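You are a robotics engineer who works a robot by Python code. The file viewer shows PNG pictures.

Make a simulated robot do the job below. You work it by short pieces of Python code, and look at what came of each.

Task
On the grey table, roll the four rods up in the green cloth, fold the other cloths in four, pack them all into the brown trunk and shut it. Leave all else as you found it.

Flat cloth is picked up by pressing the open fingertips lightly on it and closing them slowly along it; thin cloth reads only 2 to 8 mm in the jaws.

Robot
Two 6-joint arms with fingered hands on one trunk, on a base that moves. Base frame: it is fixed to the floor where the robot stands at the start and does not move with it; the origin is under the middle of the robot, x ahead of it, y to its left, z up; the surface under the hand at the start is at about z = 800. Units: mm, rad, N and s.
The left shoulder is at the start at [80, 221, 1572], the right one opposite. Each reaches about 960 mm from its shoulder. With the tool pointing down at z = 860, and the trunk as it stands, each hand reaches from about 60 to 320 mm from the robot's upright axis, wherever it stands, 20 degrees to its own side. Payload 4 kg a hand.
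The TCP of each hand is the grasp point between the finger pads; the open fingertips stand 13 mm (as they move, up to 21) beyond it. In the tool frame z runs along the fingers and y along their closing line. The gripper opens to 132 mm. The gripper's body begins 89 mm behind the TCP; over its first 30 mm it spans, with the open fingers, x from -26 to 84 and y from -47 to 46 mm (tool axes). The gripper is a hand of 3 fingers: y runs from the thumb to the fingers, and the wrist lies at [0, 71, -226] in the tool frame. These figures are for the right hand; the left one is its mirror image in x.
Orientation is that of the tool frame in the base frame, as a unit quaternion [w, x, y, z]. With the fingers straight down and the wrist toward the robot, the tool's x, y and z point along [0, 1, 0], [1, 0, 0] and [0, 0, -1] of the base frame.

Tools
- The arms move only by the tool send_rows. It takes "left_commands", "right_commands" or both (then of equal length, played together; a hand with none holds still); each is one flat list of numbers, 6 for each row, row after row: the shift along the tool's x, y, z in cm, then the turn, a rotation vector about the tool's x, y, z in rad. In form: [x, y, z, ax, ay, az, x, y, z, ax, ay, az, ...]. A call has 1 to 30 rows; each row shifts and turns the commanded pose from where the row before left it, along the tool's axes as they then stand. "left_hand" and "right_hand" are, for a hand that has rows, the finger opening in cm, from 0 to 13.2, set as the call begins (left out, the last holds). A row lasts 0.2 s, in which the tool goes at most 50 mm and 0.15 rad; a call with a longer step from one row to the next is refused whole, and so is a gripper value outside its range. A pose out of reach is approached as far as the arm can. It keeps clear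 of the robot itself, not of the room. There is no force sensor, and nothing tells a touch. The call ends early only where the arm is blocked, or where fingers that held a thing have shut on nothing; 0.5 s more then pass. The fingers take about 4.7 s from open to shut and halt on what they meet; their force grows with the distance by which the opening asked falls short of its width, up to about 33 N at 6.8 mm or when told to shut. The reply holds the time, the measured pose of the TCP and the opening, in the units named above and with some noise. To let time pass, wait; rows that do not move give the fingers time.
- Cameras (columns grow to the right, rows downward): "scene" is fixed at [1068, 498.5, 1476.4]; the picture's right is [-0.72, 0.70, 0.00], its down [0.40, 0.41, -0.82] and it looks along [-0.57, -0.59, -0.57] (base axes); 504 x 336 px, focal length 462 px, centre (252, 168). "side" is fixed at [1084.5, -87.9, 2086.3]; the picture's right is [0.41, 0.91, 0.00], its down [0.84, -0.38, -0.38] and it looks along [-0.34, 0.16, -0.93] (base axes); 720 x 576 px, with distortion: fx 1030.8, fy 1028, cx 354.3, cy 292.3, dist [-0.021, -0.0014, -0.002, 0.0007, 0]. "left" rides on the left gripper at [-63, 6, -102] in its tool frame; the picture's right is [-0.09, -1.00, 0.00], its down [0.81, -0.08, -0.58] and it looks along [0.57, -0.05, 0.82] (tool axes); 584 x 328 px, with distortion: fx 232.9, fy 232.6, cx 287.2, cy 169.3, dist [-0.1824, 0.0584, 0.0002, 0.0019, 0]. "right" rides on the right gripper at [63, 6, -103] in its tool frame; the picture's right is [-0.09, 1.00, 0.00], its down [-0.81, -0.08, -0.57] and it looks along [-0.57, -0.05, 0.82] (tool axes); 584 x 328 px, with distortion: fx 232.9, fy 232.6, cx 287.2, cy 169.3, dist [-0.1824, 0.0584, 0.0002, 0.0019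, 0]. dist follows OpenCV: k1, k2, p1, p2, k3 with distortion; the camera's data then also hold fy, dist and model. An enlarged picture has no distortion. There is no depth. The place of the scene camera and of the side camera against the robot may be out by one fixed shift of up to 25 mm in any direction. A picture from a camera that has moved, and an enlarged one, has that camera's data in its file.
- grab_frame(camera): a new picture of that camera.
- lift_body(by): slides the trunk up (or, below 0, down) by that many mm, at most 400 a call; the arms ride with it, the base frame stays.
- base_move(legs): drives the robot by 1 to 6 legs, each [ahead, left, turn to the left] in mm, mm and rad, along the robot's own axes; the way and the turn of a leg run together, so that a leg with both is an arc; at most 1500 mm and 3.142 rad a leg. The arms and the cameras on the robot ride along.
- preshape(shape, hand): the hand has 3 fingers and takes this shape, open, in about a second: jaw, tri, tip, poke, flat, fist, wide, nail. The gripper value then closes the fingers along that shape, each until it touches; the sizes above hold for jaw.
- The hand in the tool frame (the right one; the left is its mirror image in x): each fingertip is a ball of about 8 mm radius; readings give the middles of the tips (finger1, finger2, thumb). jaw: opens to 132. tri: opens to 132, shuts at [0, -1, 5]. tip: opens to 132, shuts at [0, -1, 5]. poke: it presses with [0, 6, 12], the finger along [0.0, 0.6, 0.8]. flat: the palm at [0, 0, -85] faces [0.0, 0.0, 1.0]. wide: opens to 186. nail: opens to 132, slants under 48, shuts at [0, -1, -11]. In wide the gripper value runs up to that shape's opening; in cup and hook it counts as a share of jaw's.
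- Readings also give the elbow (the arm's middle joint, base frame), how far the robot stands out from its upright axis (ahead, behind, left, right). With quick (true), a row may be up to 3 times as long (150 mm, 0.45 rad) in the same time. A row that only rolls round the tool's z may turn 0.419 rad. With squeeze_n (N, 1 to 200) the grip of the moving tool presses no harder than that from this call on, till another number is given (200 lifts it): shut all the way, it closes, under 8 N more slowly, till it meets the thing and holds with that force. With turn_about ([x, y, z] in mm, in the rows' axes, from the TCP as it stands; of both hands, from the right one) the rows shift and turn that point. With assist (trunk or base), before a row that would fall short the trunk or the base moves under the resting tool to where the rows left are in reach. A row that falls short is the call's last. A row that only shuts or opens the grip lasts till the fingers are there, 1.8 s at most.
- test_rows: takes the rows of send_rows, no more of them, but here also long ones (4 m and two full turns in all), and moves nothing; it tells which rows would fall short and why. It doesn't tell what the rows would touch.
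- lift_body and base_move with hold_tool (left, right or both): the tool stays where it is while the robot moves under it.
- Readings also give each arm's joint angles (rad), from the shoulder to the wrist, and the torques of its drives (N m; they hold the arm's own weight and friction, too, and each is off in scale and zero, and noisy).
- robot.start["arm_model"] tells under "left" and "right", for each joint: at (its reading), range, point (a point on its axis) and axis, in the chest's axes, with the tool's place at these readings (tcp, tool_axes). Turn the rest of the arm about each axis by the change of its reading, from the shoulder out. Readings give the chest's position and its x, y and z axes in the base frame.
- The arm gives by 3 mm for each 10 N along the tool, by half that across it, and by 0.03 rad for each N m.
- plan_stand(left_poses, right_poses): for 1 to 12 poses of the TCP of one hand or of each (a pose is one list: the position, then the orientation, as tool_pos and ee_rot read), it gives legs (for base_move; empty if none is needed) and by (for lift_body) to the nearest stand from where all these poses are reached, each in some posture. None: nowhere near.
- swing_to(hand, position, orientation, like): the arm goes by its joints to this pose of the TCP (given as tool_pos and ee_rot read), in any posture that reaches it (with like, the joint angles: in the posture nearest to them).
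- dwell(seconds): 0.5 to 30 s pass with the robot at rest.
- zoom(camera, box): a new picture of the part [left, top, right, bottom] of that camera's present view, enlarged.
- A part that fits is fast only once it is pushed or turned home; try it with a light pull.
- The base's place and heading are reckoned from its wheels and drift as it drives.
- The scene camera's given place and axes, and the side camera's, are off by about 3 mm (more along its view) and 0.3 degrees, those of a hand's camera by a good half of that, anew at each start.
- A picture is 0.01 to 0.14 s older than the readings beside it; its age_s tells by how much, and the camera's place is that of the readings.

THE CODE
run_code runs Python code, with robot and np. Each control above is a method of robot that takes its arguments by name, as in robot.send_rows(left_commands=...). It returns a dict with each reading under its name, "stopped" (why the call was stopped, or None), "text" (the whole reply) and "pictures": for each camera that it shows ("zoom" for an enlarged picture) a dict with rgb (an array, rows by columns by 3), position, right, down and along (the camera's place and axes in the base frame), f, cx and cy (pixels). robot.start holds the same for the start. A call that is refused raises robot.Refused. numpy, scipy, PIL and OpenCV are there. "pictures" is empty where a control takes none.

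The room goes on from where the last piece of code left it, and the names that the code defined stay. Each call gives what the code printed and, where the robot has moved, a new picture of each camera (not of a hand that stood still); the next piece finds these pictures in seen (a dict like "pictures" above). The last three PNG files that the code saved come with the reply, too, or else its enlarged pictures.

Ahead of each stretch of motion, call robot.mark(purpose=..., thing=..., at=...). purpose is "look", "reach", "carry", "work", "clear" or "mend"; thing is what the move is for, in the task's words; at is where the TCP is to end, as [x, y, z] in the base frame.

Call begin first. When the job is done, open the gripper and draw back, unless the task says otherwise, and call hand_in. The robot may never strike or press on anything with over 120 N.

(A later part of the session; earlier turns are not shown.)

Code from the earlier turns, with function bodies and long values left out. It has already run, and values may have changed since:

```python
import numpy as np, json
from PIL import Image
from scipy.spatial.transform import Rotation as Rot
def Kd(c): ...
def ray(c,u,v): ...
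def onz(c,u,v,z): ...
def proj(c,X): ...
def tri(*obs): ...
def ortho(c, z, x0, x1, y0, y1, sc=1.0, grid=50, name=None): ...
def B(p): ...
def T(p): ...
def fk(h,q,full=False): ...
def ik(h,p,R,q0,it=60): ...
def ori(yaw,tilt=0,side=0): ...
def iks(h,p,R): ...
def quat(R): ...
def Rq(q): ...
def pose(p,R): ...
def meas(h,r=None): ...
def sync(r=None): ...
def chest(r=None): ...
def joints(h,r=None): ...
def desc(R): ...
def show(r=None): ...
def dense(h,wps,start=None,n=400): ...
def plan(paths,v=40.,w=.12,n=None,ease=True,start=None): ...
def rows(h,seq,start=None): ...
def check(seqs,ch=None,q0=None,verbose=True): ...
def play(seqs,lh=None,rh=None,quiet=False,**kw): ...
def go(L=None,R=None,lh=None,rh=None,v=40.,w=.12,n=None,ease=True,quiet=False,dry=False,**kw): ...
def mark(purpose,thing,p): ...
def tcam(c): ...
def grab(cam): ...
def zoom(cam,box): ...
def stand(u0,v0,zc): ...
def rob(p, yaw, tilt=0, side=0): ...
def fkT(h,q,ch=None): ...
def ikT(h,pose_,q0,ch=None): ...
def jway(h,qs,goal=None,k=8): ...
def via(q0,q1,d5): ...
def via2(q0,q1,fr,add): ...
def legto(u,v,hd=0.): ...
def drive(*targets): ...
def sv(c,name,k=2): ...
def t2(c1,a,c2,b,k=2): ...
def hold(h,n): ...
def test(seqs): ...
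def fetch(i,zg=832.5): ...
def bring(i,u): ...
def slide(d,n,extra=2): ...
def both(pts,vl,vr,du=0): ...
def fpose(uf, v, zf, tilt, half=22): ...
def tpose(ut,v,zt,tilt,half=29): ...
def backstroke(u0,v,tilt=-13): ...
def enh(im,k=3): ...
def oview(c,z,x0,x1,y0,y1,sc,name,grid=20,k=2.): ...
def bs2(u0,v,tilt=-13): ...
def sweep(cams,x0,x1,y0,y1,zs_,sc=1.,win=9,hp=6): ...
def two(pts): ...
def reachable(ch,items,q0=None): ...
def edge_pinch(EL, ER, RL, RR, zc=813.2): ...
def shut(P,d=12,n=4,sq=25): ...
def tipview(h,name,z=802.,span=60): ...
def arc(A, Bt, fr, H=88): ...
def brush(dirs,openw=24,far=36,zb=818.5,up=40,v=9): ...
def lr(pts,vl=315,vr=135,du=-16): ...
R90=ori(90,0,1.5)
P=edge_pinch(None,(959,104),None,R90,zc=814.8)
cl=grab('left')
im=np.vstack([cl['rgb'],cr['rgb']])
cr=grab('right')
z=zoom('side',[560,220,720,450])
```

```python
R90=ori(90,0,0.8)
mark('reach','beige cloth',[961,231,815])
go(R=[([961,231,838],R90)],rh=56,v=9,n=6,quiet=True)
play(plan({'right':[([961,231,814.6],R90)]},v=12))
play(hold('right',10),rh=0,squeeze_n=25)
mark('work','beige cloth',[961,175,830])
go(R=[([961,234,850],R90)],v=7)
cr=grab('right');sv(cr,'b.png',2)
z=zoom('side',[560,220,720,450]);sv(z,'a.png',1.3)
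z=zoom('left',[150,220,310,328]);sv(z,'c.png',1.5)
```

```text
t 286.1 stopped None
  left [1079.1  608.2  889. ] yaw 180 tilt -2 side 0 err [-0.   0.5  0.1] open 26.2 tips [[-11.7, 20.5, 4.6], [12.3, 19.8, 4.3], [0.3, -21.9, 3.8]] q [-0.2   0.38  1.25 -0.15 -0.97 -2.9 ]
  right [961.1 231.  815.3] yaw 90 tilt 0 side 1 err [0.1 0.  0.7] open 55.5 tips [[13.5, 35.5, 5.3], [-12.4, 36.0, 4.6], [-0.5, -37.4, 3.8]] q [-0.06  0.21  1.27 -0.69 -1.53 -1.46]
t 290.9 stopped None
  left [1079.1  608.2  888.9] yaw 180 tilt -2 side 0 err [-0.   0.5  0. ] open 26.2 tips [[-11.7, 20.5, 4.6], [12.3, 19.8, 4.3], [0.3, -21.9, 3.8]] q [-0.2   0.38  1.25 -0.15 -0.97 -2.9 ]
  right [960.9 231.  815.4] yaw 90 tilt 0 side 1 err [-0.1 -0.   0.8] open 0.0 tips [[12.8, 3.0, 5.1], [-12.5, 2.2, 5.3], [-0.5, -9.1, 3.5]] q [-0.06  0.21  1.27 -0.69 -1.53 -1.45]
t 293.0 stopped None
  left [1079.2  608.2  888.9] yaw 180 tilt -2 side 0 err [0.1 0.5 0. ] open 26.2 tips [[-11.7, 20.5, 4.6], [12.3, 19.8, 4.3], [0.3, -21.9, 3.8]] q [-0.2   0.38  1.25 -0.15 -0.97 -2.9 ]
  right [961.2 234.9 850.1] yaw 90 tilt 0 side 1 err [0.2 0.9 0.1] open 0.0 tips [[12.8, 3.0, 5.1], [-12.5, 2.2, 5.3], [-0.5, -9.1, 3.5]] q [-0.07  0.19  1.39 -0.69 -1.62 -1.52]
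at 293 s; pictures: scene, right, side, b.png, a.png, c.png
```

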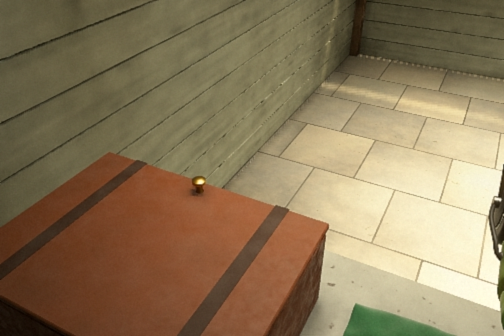

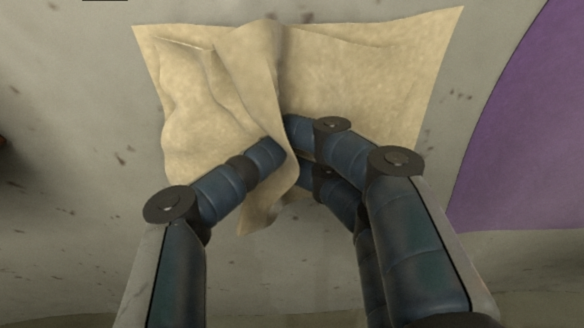

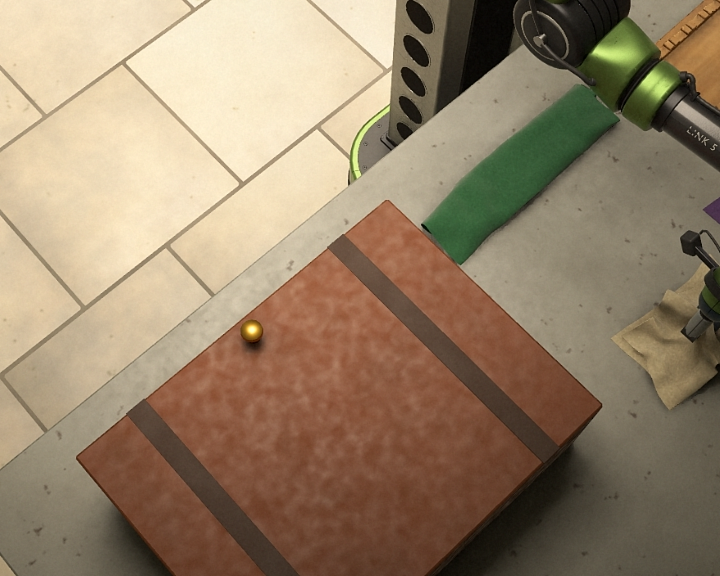

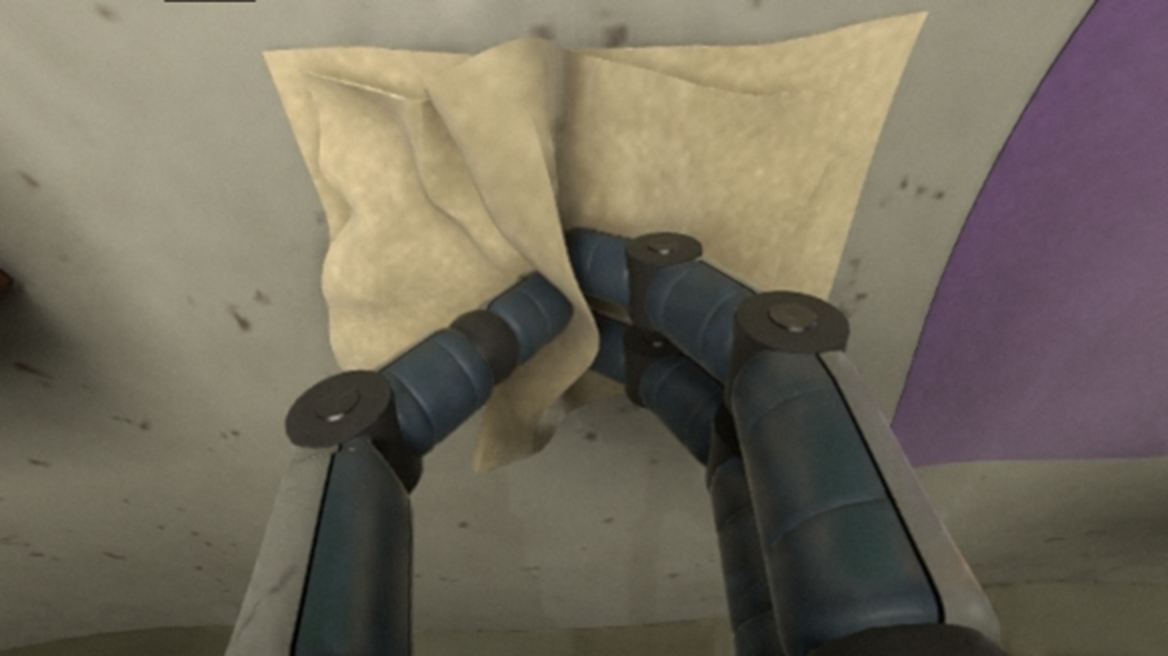

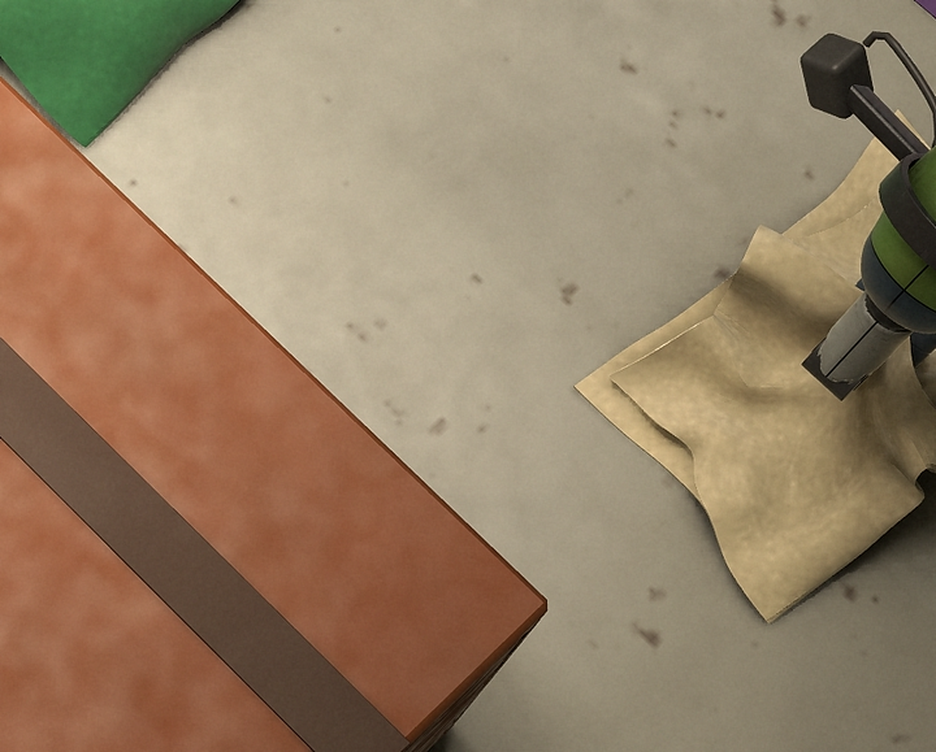

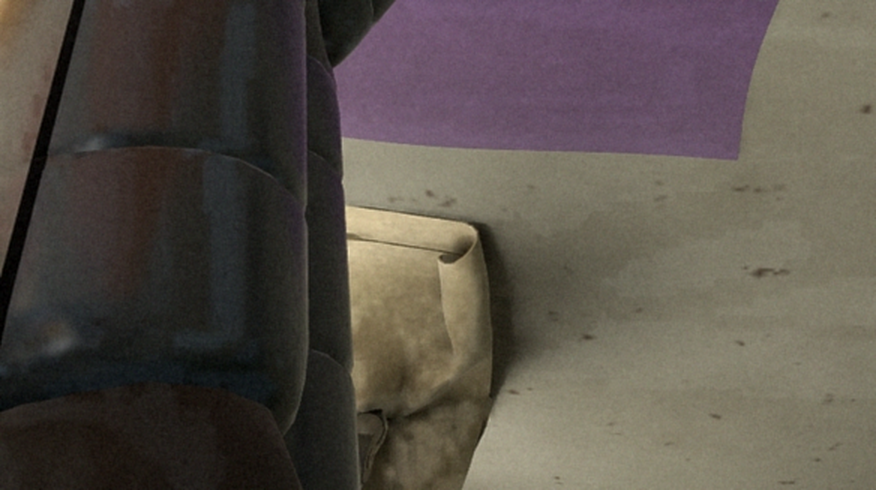

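```python
c0=cr
go(R=[([961,238,876],ori(90,0,2))],v=8)
cr=grab('right');sv(cr,'b.png',2)
z=zoom('side',[560,220,720,450]);sv(z,'a.png',1.3)
a=oview(c0,803,860,1080,90,380,2.5,None);b=oview(cr,803,860,1080,90,380,2.5,None);Image.fromarray(np.vstack([a,b])).save('c.png')
```

```text
t 294.6 stopped None
  left [1079.1  608.2  888.8] yaw 180 tilt -2 side 0 err [-0.   0.5 -0.1] open 26.2 tips [[-11.7, 20.5, 4.6], [12.3, 19.8, 4.3], [0.3, -21.9, 3.8]] q [-0.2   0.38  1.25 -0.15 -0.97 -2.9 ]
  right [961.2 239.  875.7] yaw 90 tilt 0 side 2 err [ 0.2  1.  -0.3] open 0.0 tips [[12.8, 3.0, 5.1], [-12.5, 2.2, 5.3], [-0.5, -9.1, 3.5]] q [-0.07  0.19  1.47 -0.67 -1.68 -1.57]
at 295 s; pictures: scene, right, side, b.png, a.png, c.png
```

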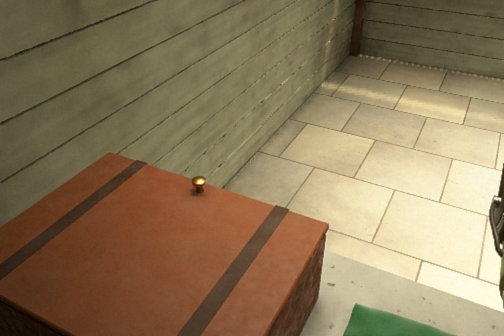

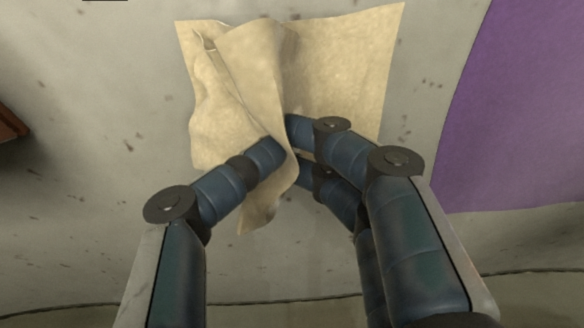

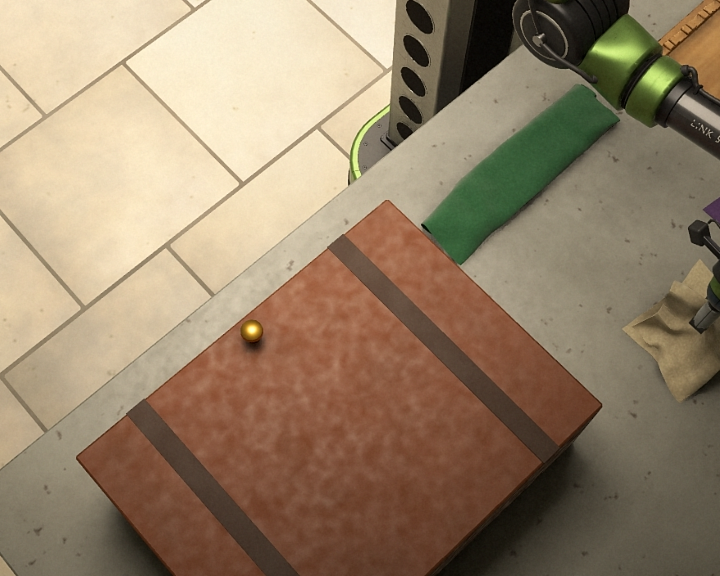

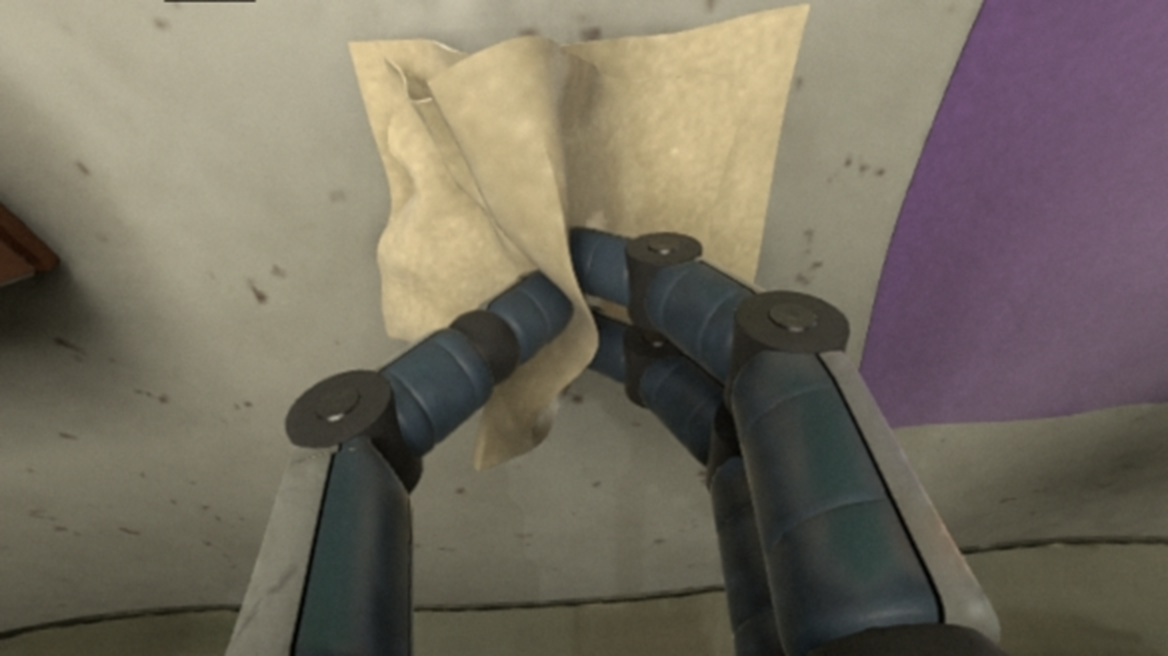

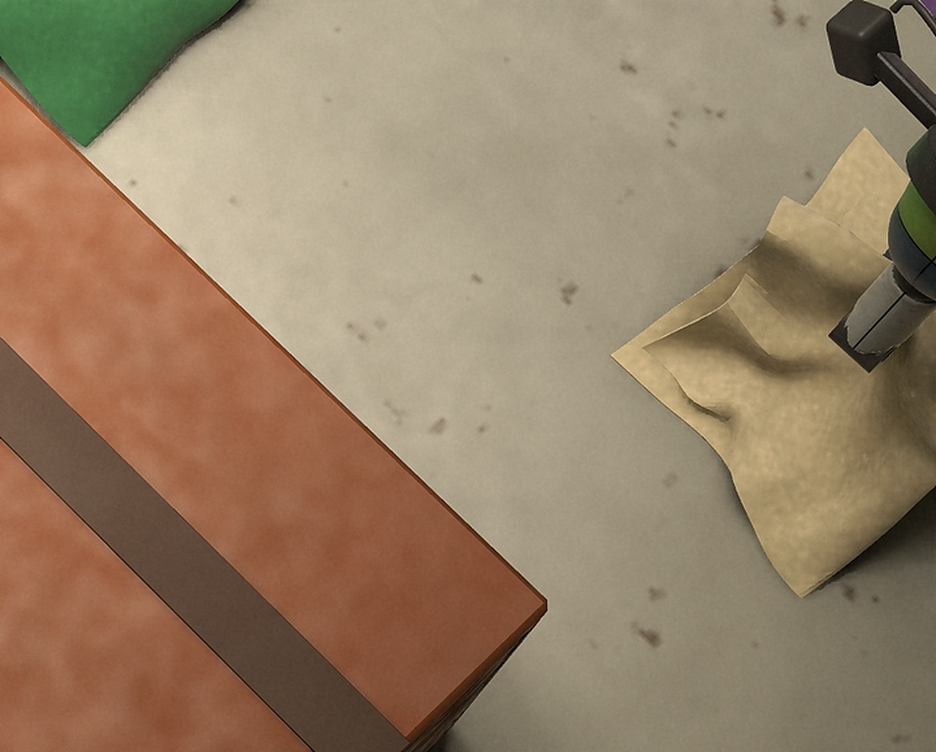

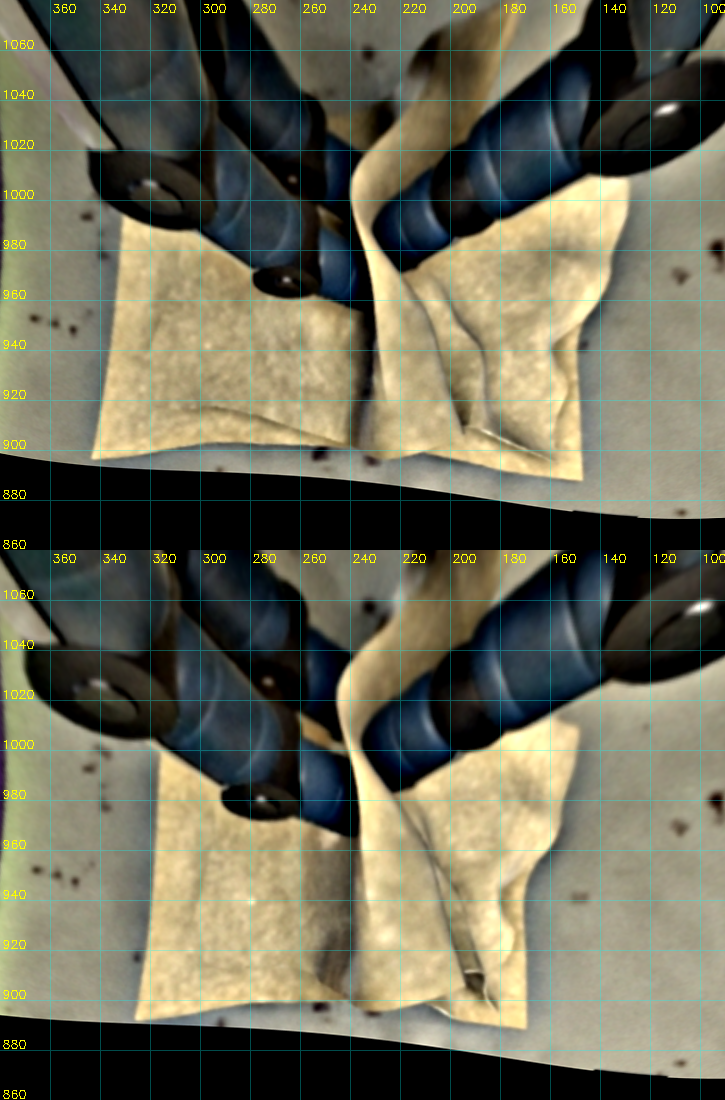

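```python
W=dict(R=[([961,246,915],ori(90,0,5)),([961,275,945],ori(90,0,9)),([961,305,948],ori(90,0,10))])
go(**W,v=12,dry=True)
go(**W,v=12)
cr=grab('right');sv(cr,'b.png',2)
z=zoom('side',[560,180,720,410]);sv(z,'a.png',1.3)
cl=grab('left');sv(cl,'c.png',2)
```

```text
right 12 rows; ik err 0.0 margins [1.73 1.35 0.92 2.2  0.1  1.34] max dq 0.03 end [-0.14  0.23  1.64 -0.55 -1.9  -1.61]
t 297.5 stopped None
  left [1079.1  608.3  888.9] yaw 180 tilt -2 side 0 err [-0.   0.6  0. ] open 26.2 tips [[-11.7, 20.5, 4.6], [12.3, 19.8, 4.3], [0.3, -21.9, 3.8]] q [-0.2   0.38  1.25 -0.15 -0.97 -2.9 ]
  right [960.7 305.7 948.3] yaw 90 tilt 0 side 10 err [-0.3  0.7  0.3] open 0.0 tips [[12.8, 3.0, 5.1], [-12.5, 2.2, 5.3], [-0.5, -9.1, 3.5]] q [-0.14  0.22  1.67 -0.56 -1.91 -1.6 ]
at 298 s; pictures: scene, right, side, b.png, a.png, c.png
```

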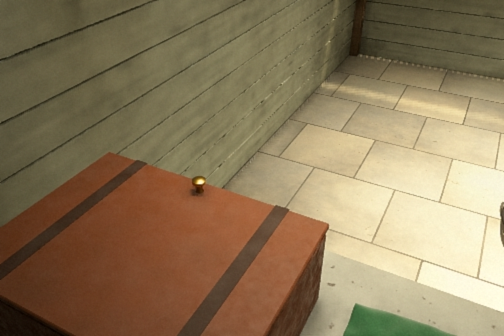

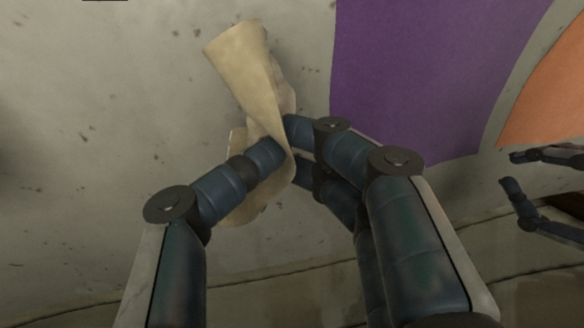

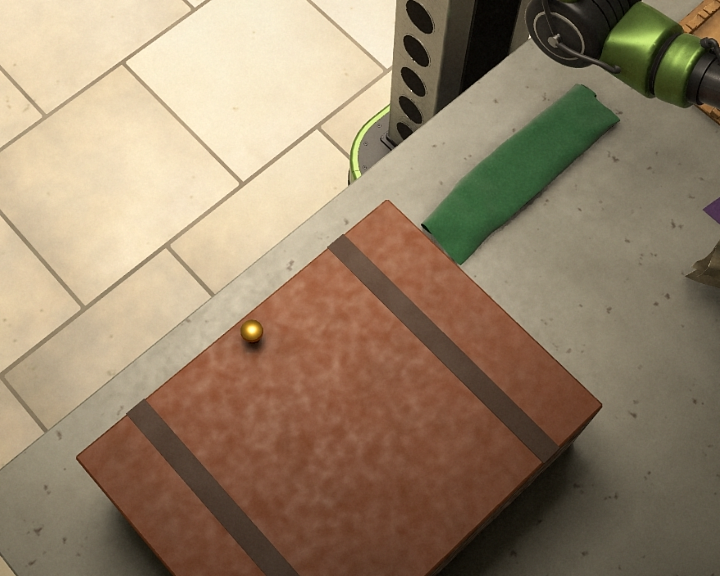

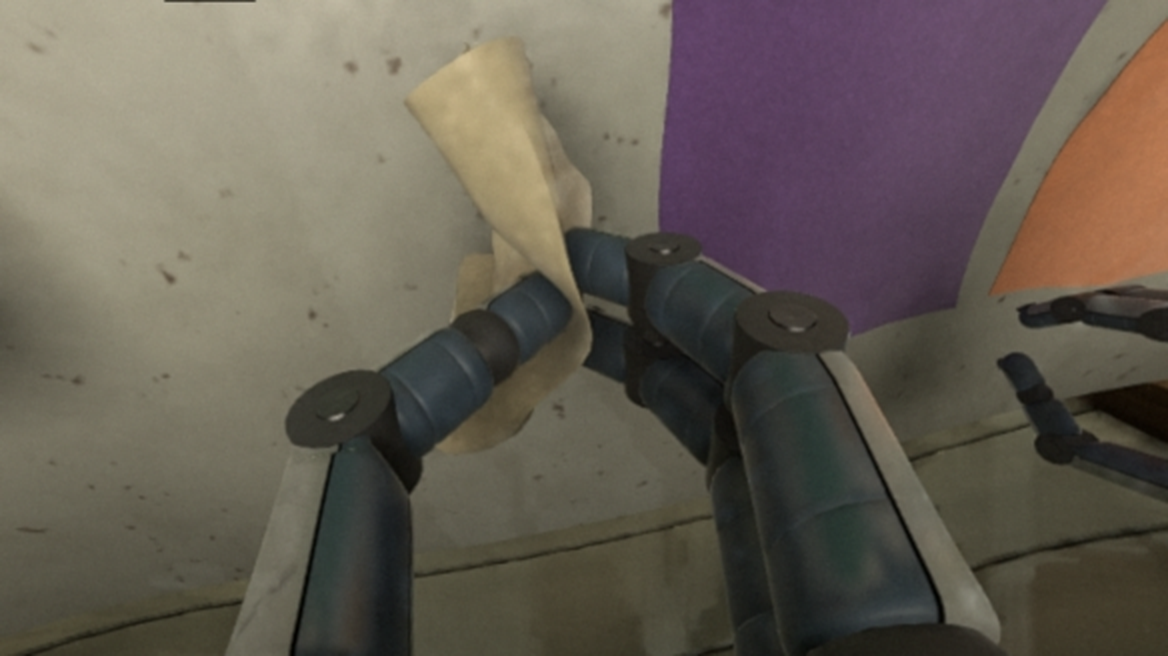

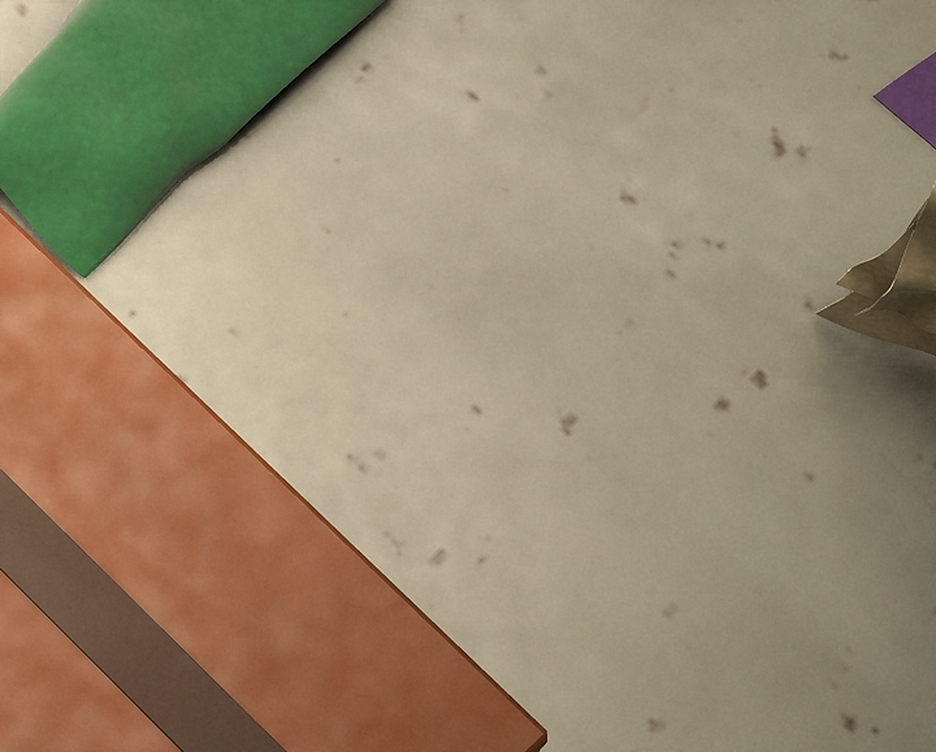

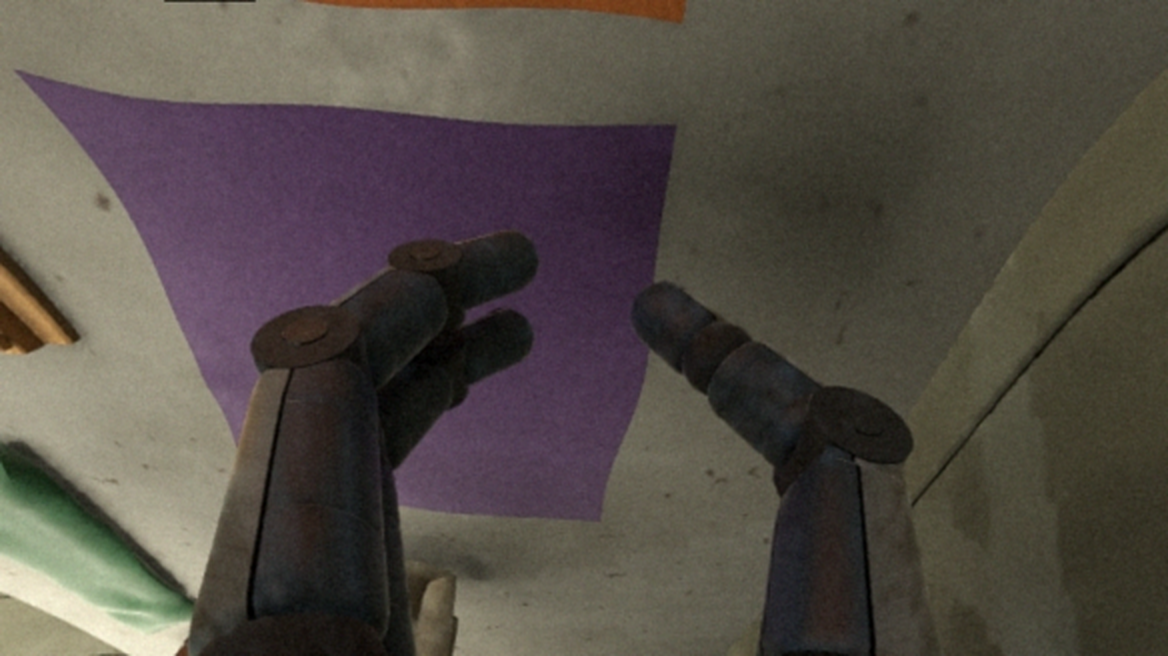

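```python
z1=zoom('right',[170,0,370,240]);sv(z1,'a.png',1.6)
z2=zoom('left',[170,250,270,328]);sv(z2,'b.png',1.6)
z3=zoom('side',[660,220,720,310]);sv(z3,'c.png',1.2)
ch=chest()
reachable(ch,[('right',[961,330,825],ori(90,0,-20)),('right',[961,330,825],ori(90,10,-20)),('right',[961,300,825],ori(90,0,-15)),('right',[961,200,940],ori(90,0,0))])
```

```text
right [961, 330, 825] yaw 90 tilt 0 side -20 err 0.0 [-0.42  0.4   0.9  -0.94 -1.78 -1.12]
right [961, 330, 825] yaw 88 tilt 10 side -20 err 0.0 [-0.45  0.28  1.06 -0.99 -1.73 -1.02]
right [961, 300, 825] yaw 90 tilt 0 side -15 err 0.0 [-0.33  0.32  1.05 -0.9  -1.72 -1.22]
right [961, 200, 940] yaw 90 tilt 0 side 0 err 0.0 [ 0.    0.21  1.62 -0.72 -1.77 -1.74]
at 298 s; pictures: a.png, b.png, c.png
```

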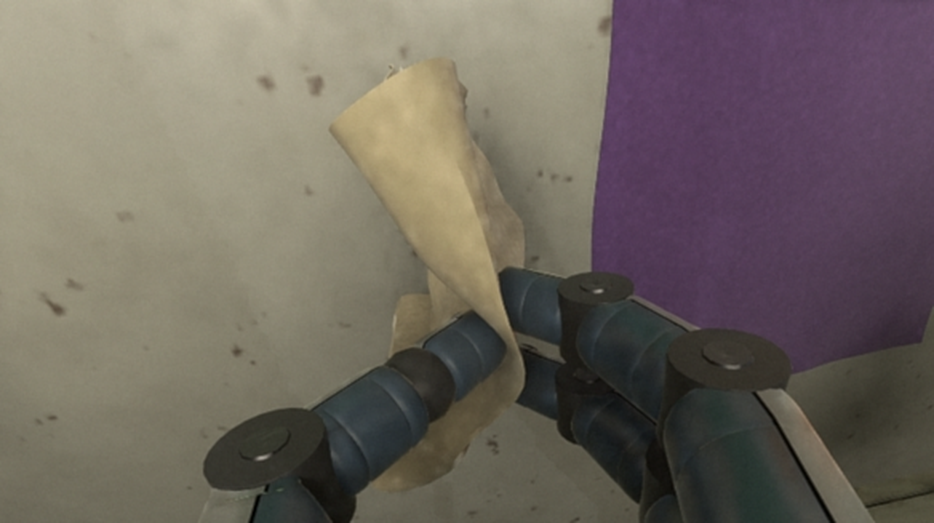

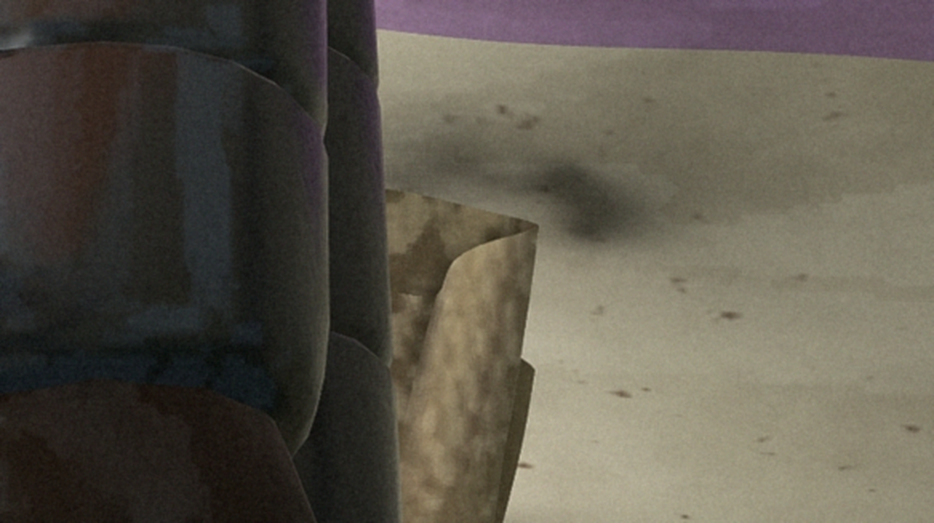

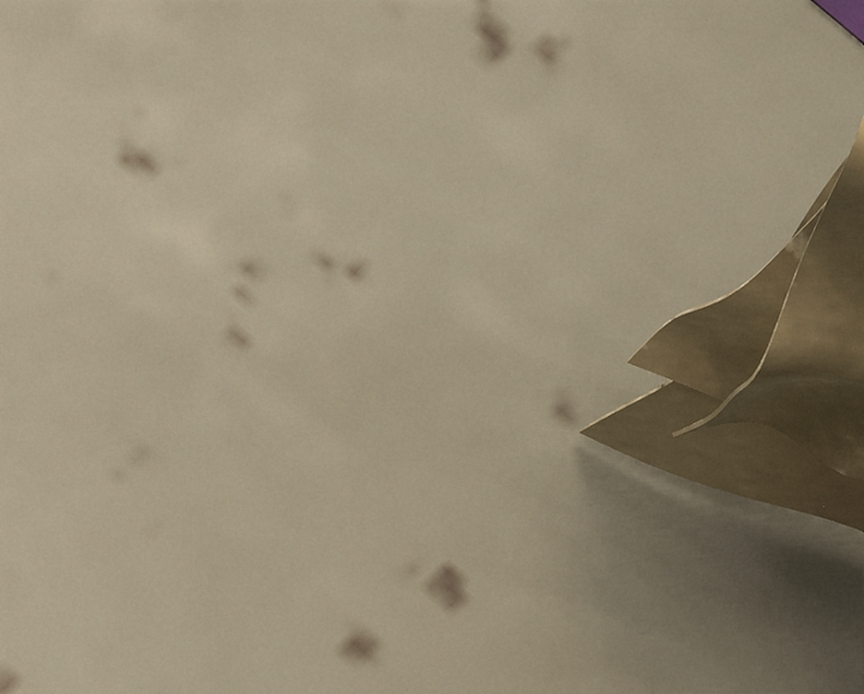

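```python
def lean(yaw,a):
    # the tips trail: they lean to the thumb's side by a degrees
    return ori(yaw)@Rot.from_rotvec([np.radians(a),0,0]).as_matrix()
print(desc(lean(180,25)))
def laypath(p0,yaw,pts,z0=802.):
    d=np.array([np.cos(np.radians(yaw)),np.sin(np.radians(yaw)),0])
    return [(np.array([p0[0],p0[1],z0+z])+d*s,lean(yaw,a)) for s,z,a in pts]
LP=[(0,146,0),(28,127,3),(62,94,10),(102,58,18),(135,31,24),(150,26,25)]
wp=laypath((992,270),170,LP)
go(R=wp,v=16,w=.13,dry=True)
s1=plan({'right':wp[:1]},v=25,w=.13)
play(s1,quiet=True)
go(R=wp[1:],v=16)
cr=grab('right');sv(cr,'b.png',2)
z=zoom('side',[560,160,720,390]);sv(z,'a.png',1.3)
```

```text
yaw 180 tilt 25 side -0
right 25 rows; ik err 0.0 margins [1.58 0.69 0.69 1.79 0.13 0.07] max dq 0.20 end [-0.28 -0.46  1.8  -1.07 -0.48 -1.92]
t 304.8 stopped None
  left [1079.   608.1  888.9] yaw 180 tilt -2 side 0 err [-0.1  0.4  0. ] open 26.2 tips [[-11.7, 20.5, 4.6], [12.3, 19.8, 4.3], [0.3, -21.9, 3.8]] q [-0.2   0.38  1.24 -0.15 -0.96 -2.9 ]
  right [844.8 296.6 828.5] yaw 170 tilt 24 side -4 err [0.5 0.5 0.5] open 0.0 tips [[12.8, 3.0, 5.1], [-12.5, 2.2, 5.3], [0.2, -8.0, 3.6]] q [-0.3  -0.47  1.8  -1.08 -0.49 -1.91]
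at 305 s; pictures: scene, right, side, b.png, a.png
```

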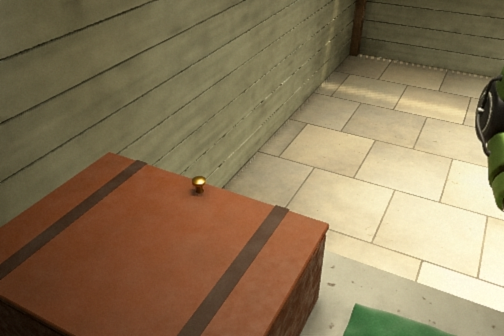

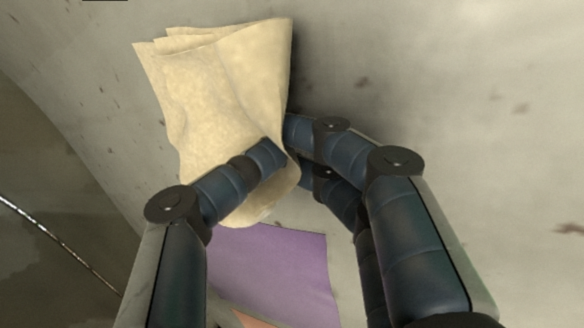

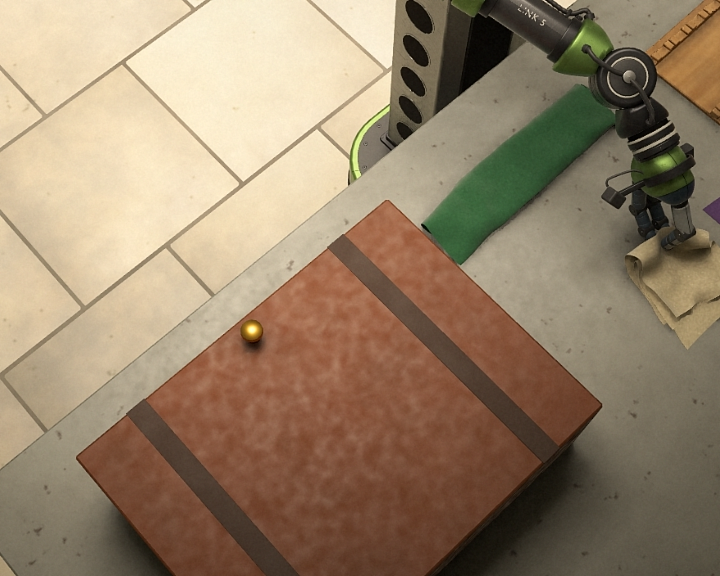

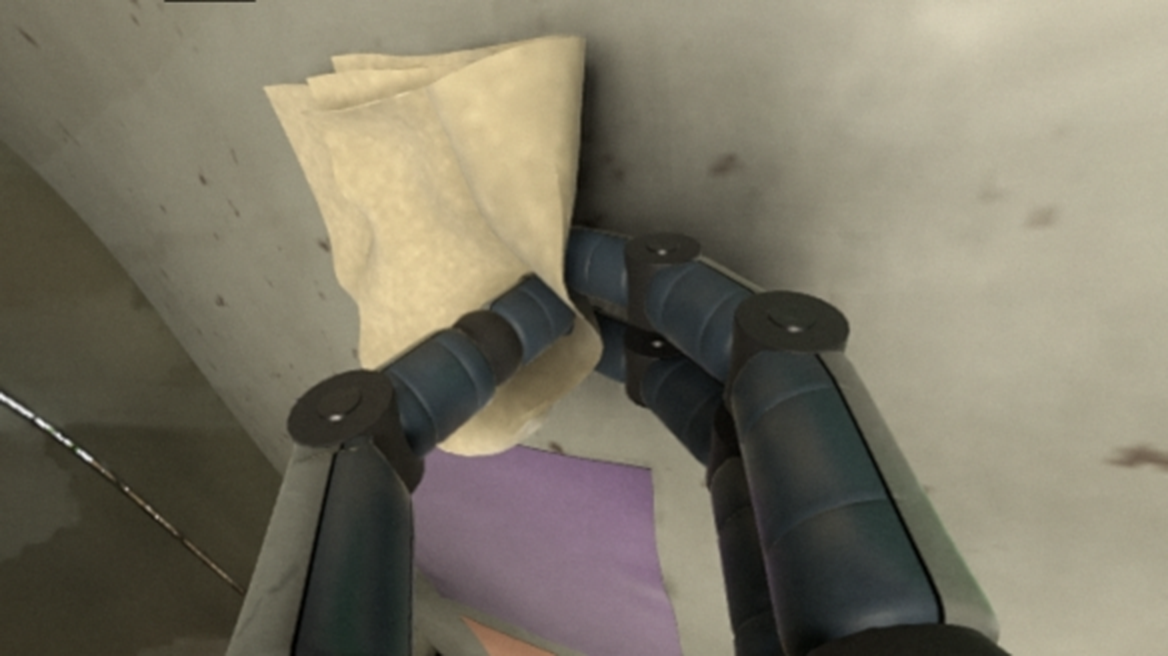

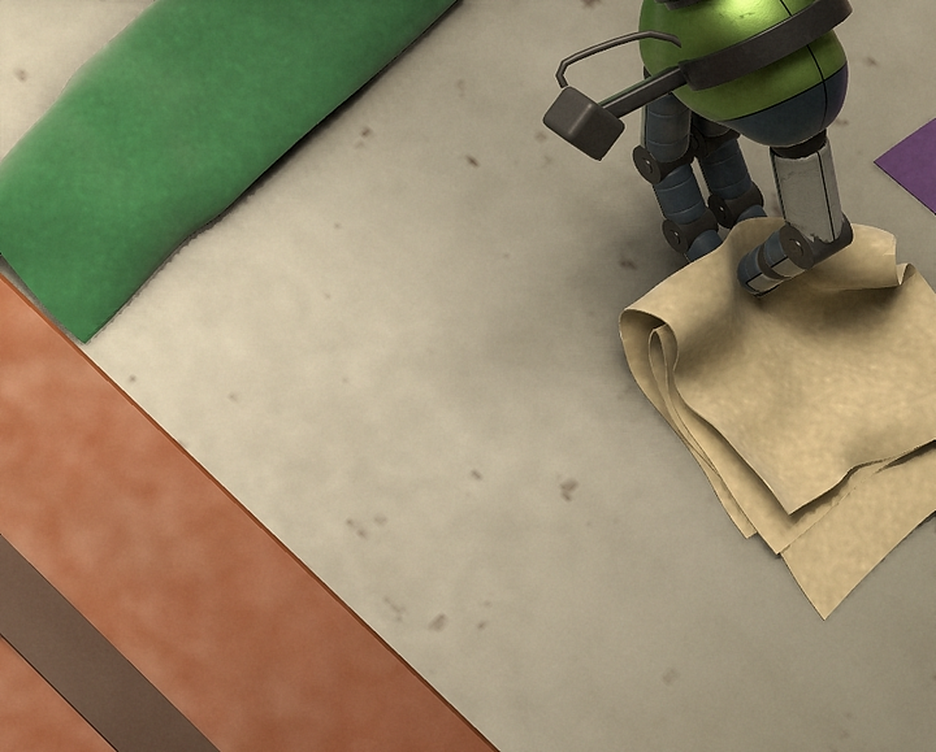

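```python
mark('clear','beige cloth',[790,306,880])
d=np.array([np.cos(np.radians(170)),np.sin(np.radians(170)),0])
play(slide({'right':d*12+[0,0,3]},4,1),rh=26,quiet=True)
go(R=laypath((992,270),170,[(180,27,25),(200,27,25),(212,45,22),(205,90,12)]),v=12)
cr=grab('right');sv(cr,'b.png',2)
z=zoom('side',[580,180,720,390]);sv(z,'a.png',1.5)
oview(z,806,780,1020,160,380,3,'c.png');
```

```text
t 308.7 stopped None
  left [1078.9  608.2  889. ] yaw 180 tilt -2 side 0 err [-0.2  0.5  0.1] open 26.2 tips [[-11.7, 20.5, 4.6], [12.3, 19.8, 4.3], [0.3, -21.9, 3.8]] q [-0.2   0.38  1.24 -0.15 -0.97 -2.9 ]
  right [789.7 306.8 892.3] yaw 170 tilt 12 side -2 err [-0.5  1.2  0.3] open 28.2 tips [[11.9, 21.0, 4.3], [-12.6, 22.4, 5.1], [0.0, -22.3, 3.6]] q [-0.33 -0.56  2.14 -0.55 -0.82 -2.41]
at 309 s; pictures: scene, right, side, b.png, a.png, c.png
```

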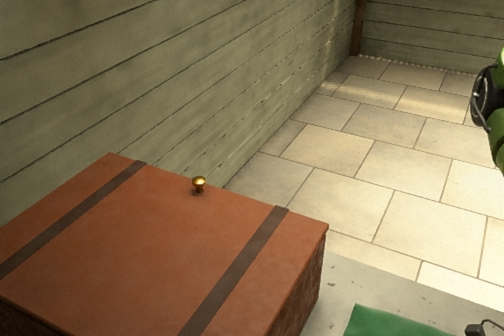

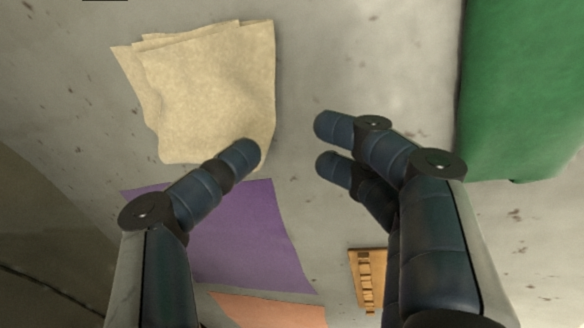

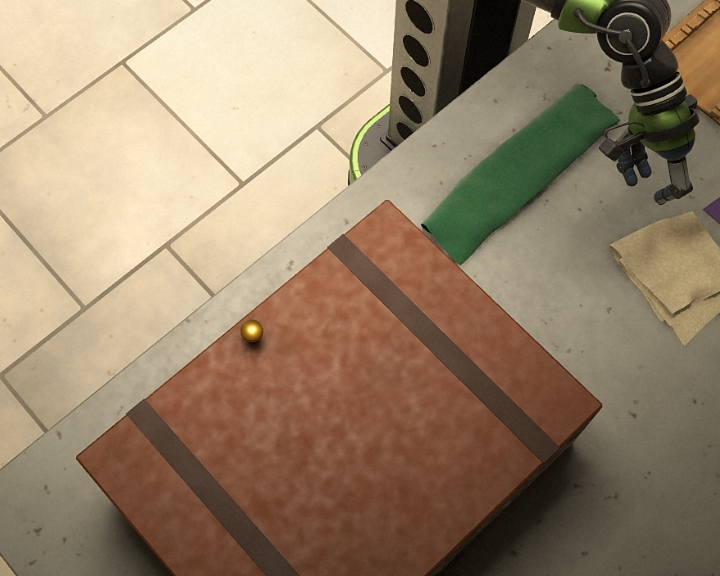

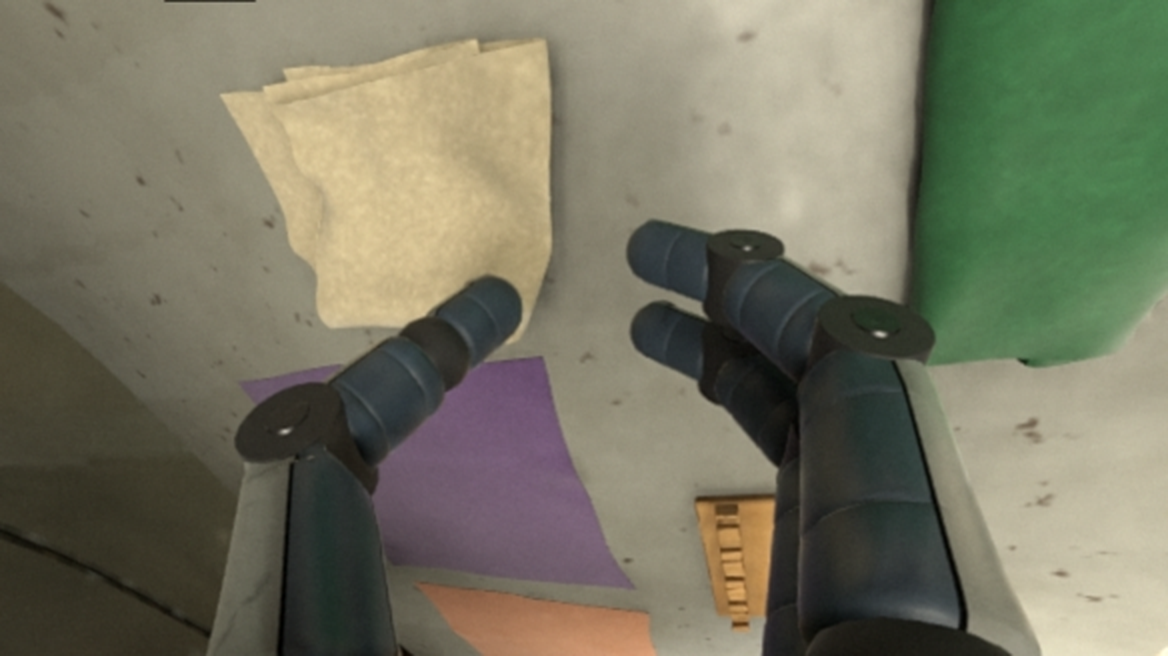

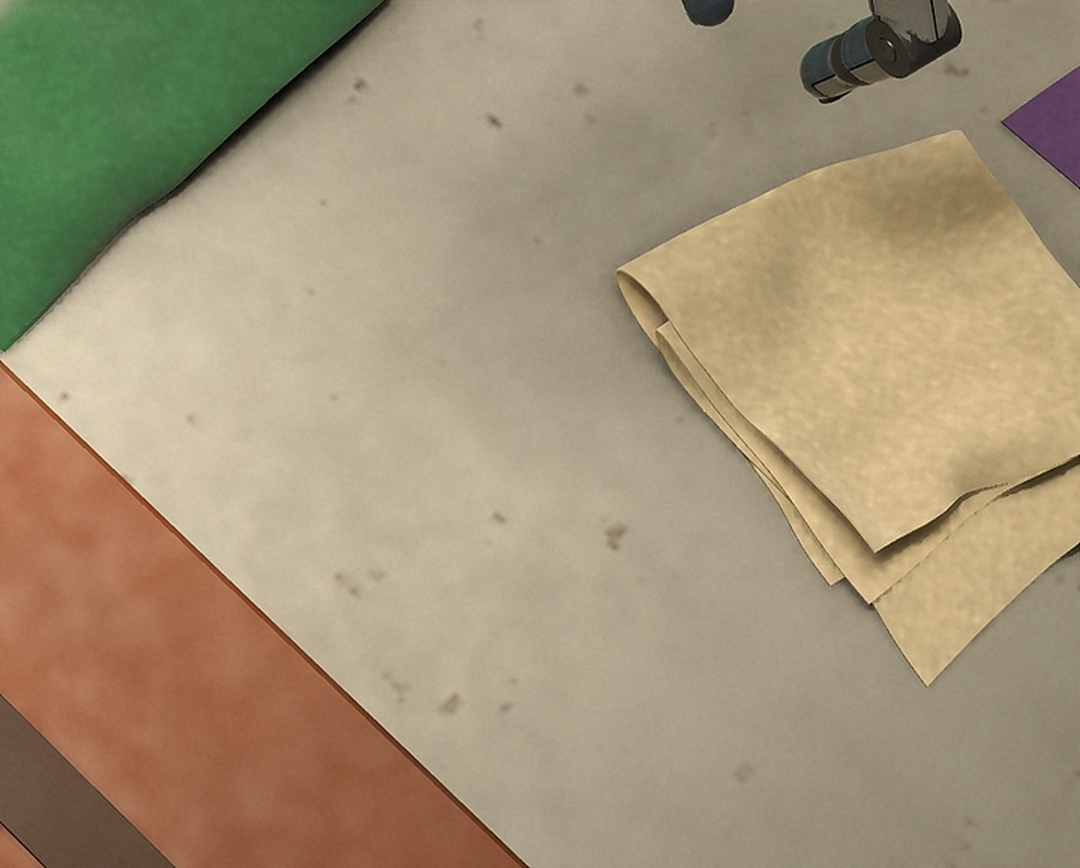

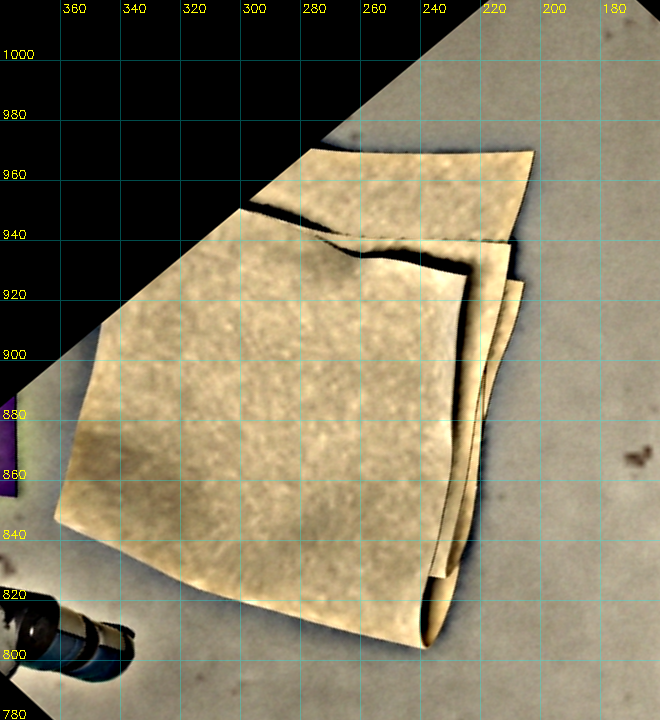

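```python
mark('reach','purple cloth',[985,592,814])
W=dict(L=[([1030,600,880],ori(181,-1)),([985,592,868],ori(181,-1))],R=[([890,385,890],ori(177,3)),([985,432,868],ori(180,-1))])
go(**W,dry=True,v=32)
go(**W,v=32)
cl=grab('left');cr=grab('right')
a=oview(cl,802,820,1160,470,690,2.5,None);b=oview(cr,802,820,1160,340,560,2.5,None);Image.fromarray(np.hstack([a,b])).save('a.png')
```

```text
left 10 rows; ik err 0.0 margins [1.58 1.29 1.06 2.64 1.01 0.11] max dq 0.04 end [-0.29  0.14  1.51 -0.22 -1.   -2.78]
right 10 rows; ik err 0.0 margins [1.49 0.64 0.45 2.34 0.95 0.3 ] max dq 0.11 end [-0.37  0.17  1.47 -0.27 -1.01 -2.7 ]
t 311.2 stopped None
  left [984.8 592.6 868.4] yaw -179 tilt -1 side -0 err [-0.2  0.6  0.4] open 26.2 tips [[-11.7, 20.5, 4.6], [12.3, 19.8, 4.3], [0.3, -21.9, 3.8]] q [-0.28  0.12  1.53 -0.22 -1.01 -2.79]
  right [985.  432.9 868.5] yaw 180 tilt -1 side -0 err [-0.   0.9  0.5] open 28.2 tips [[11.9, 21.0, 4.3], [-12.6, 22.4, 5.1], [0.0, -22.3, 3.6]] q [-0.38  0.16  1.49 -0.28 -1.02 -2.69]
at 311 s; pictures: scene, right, left, side, a.png
```

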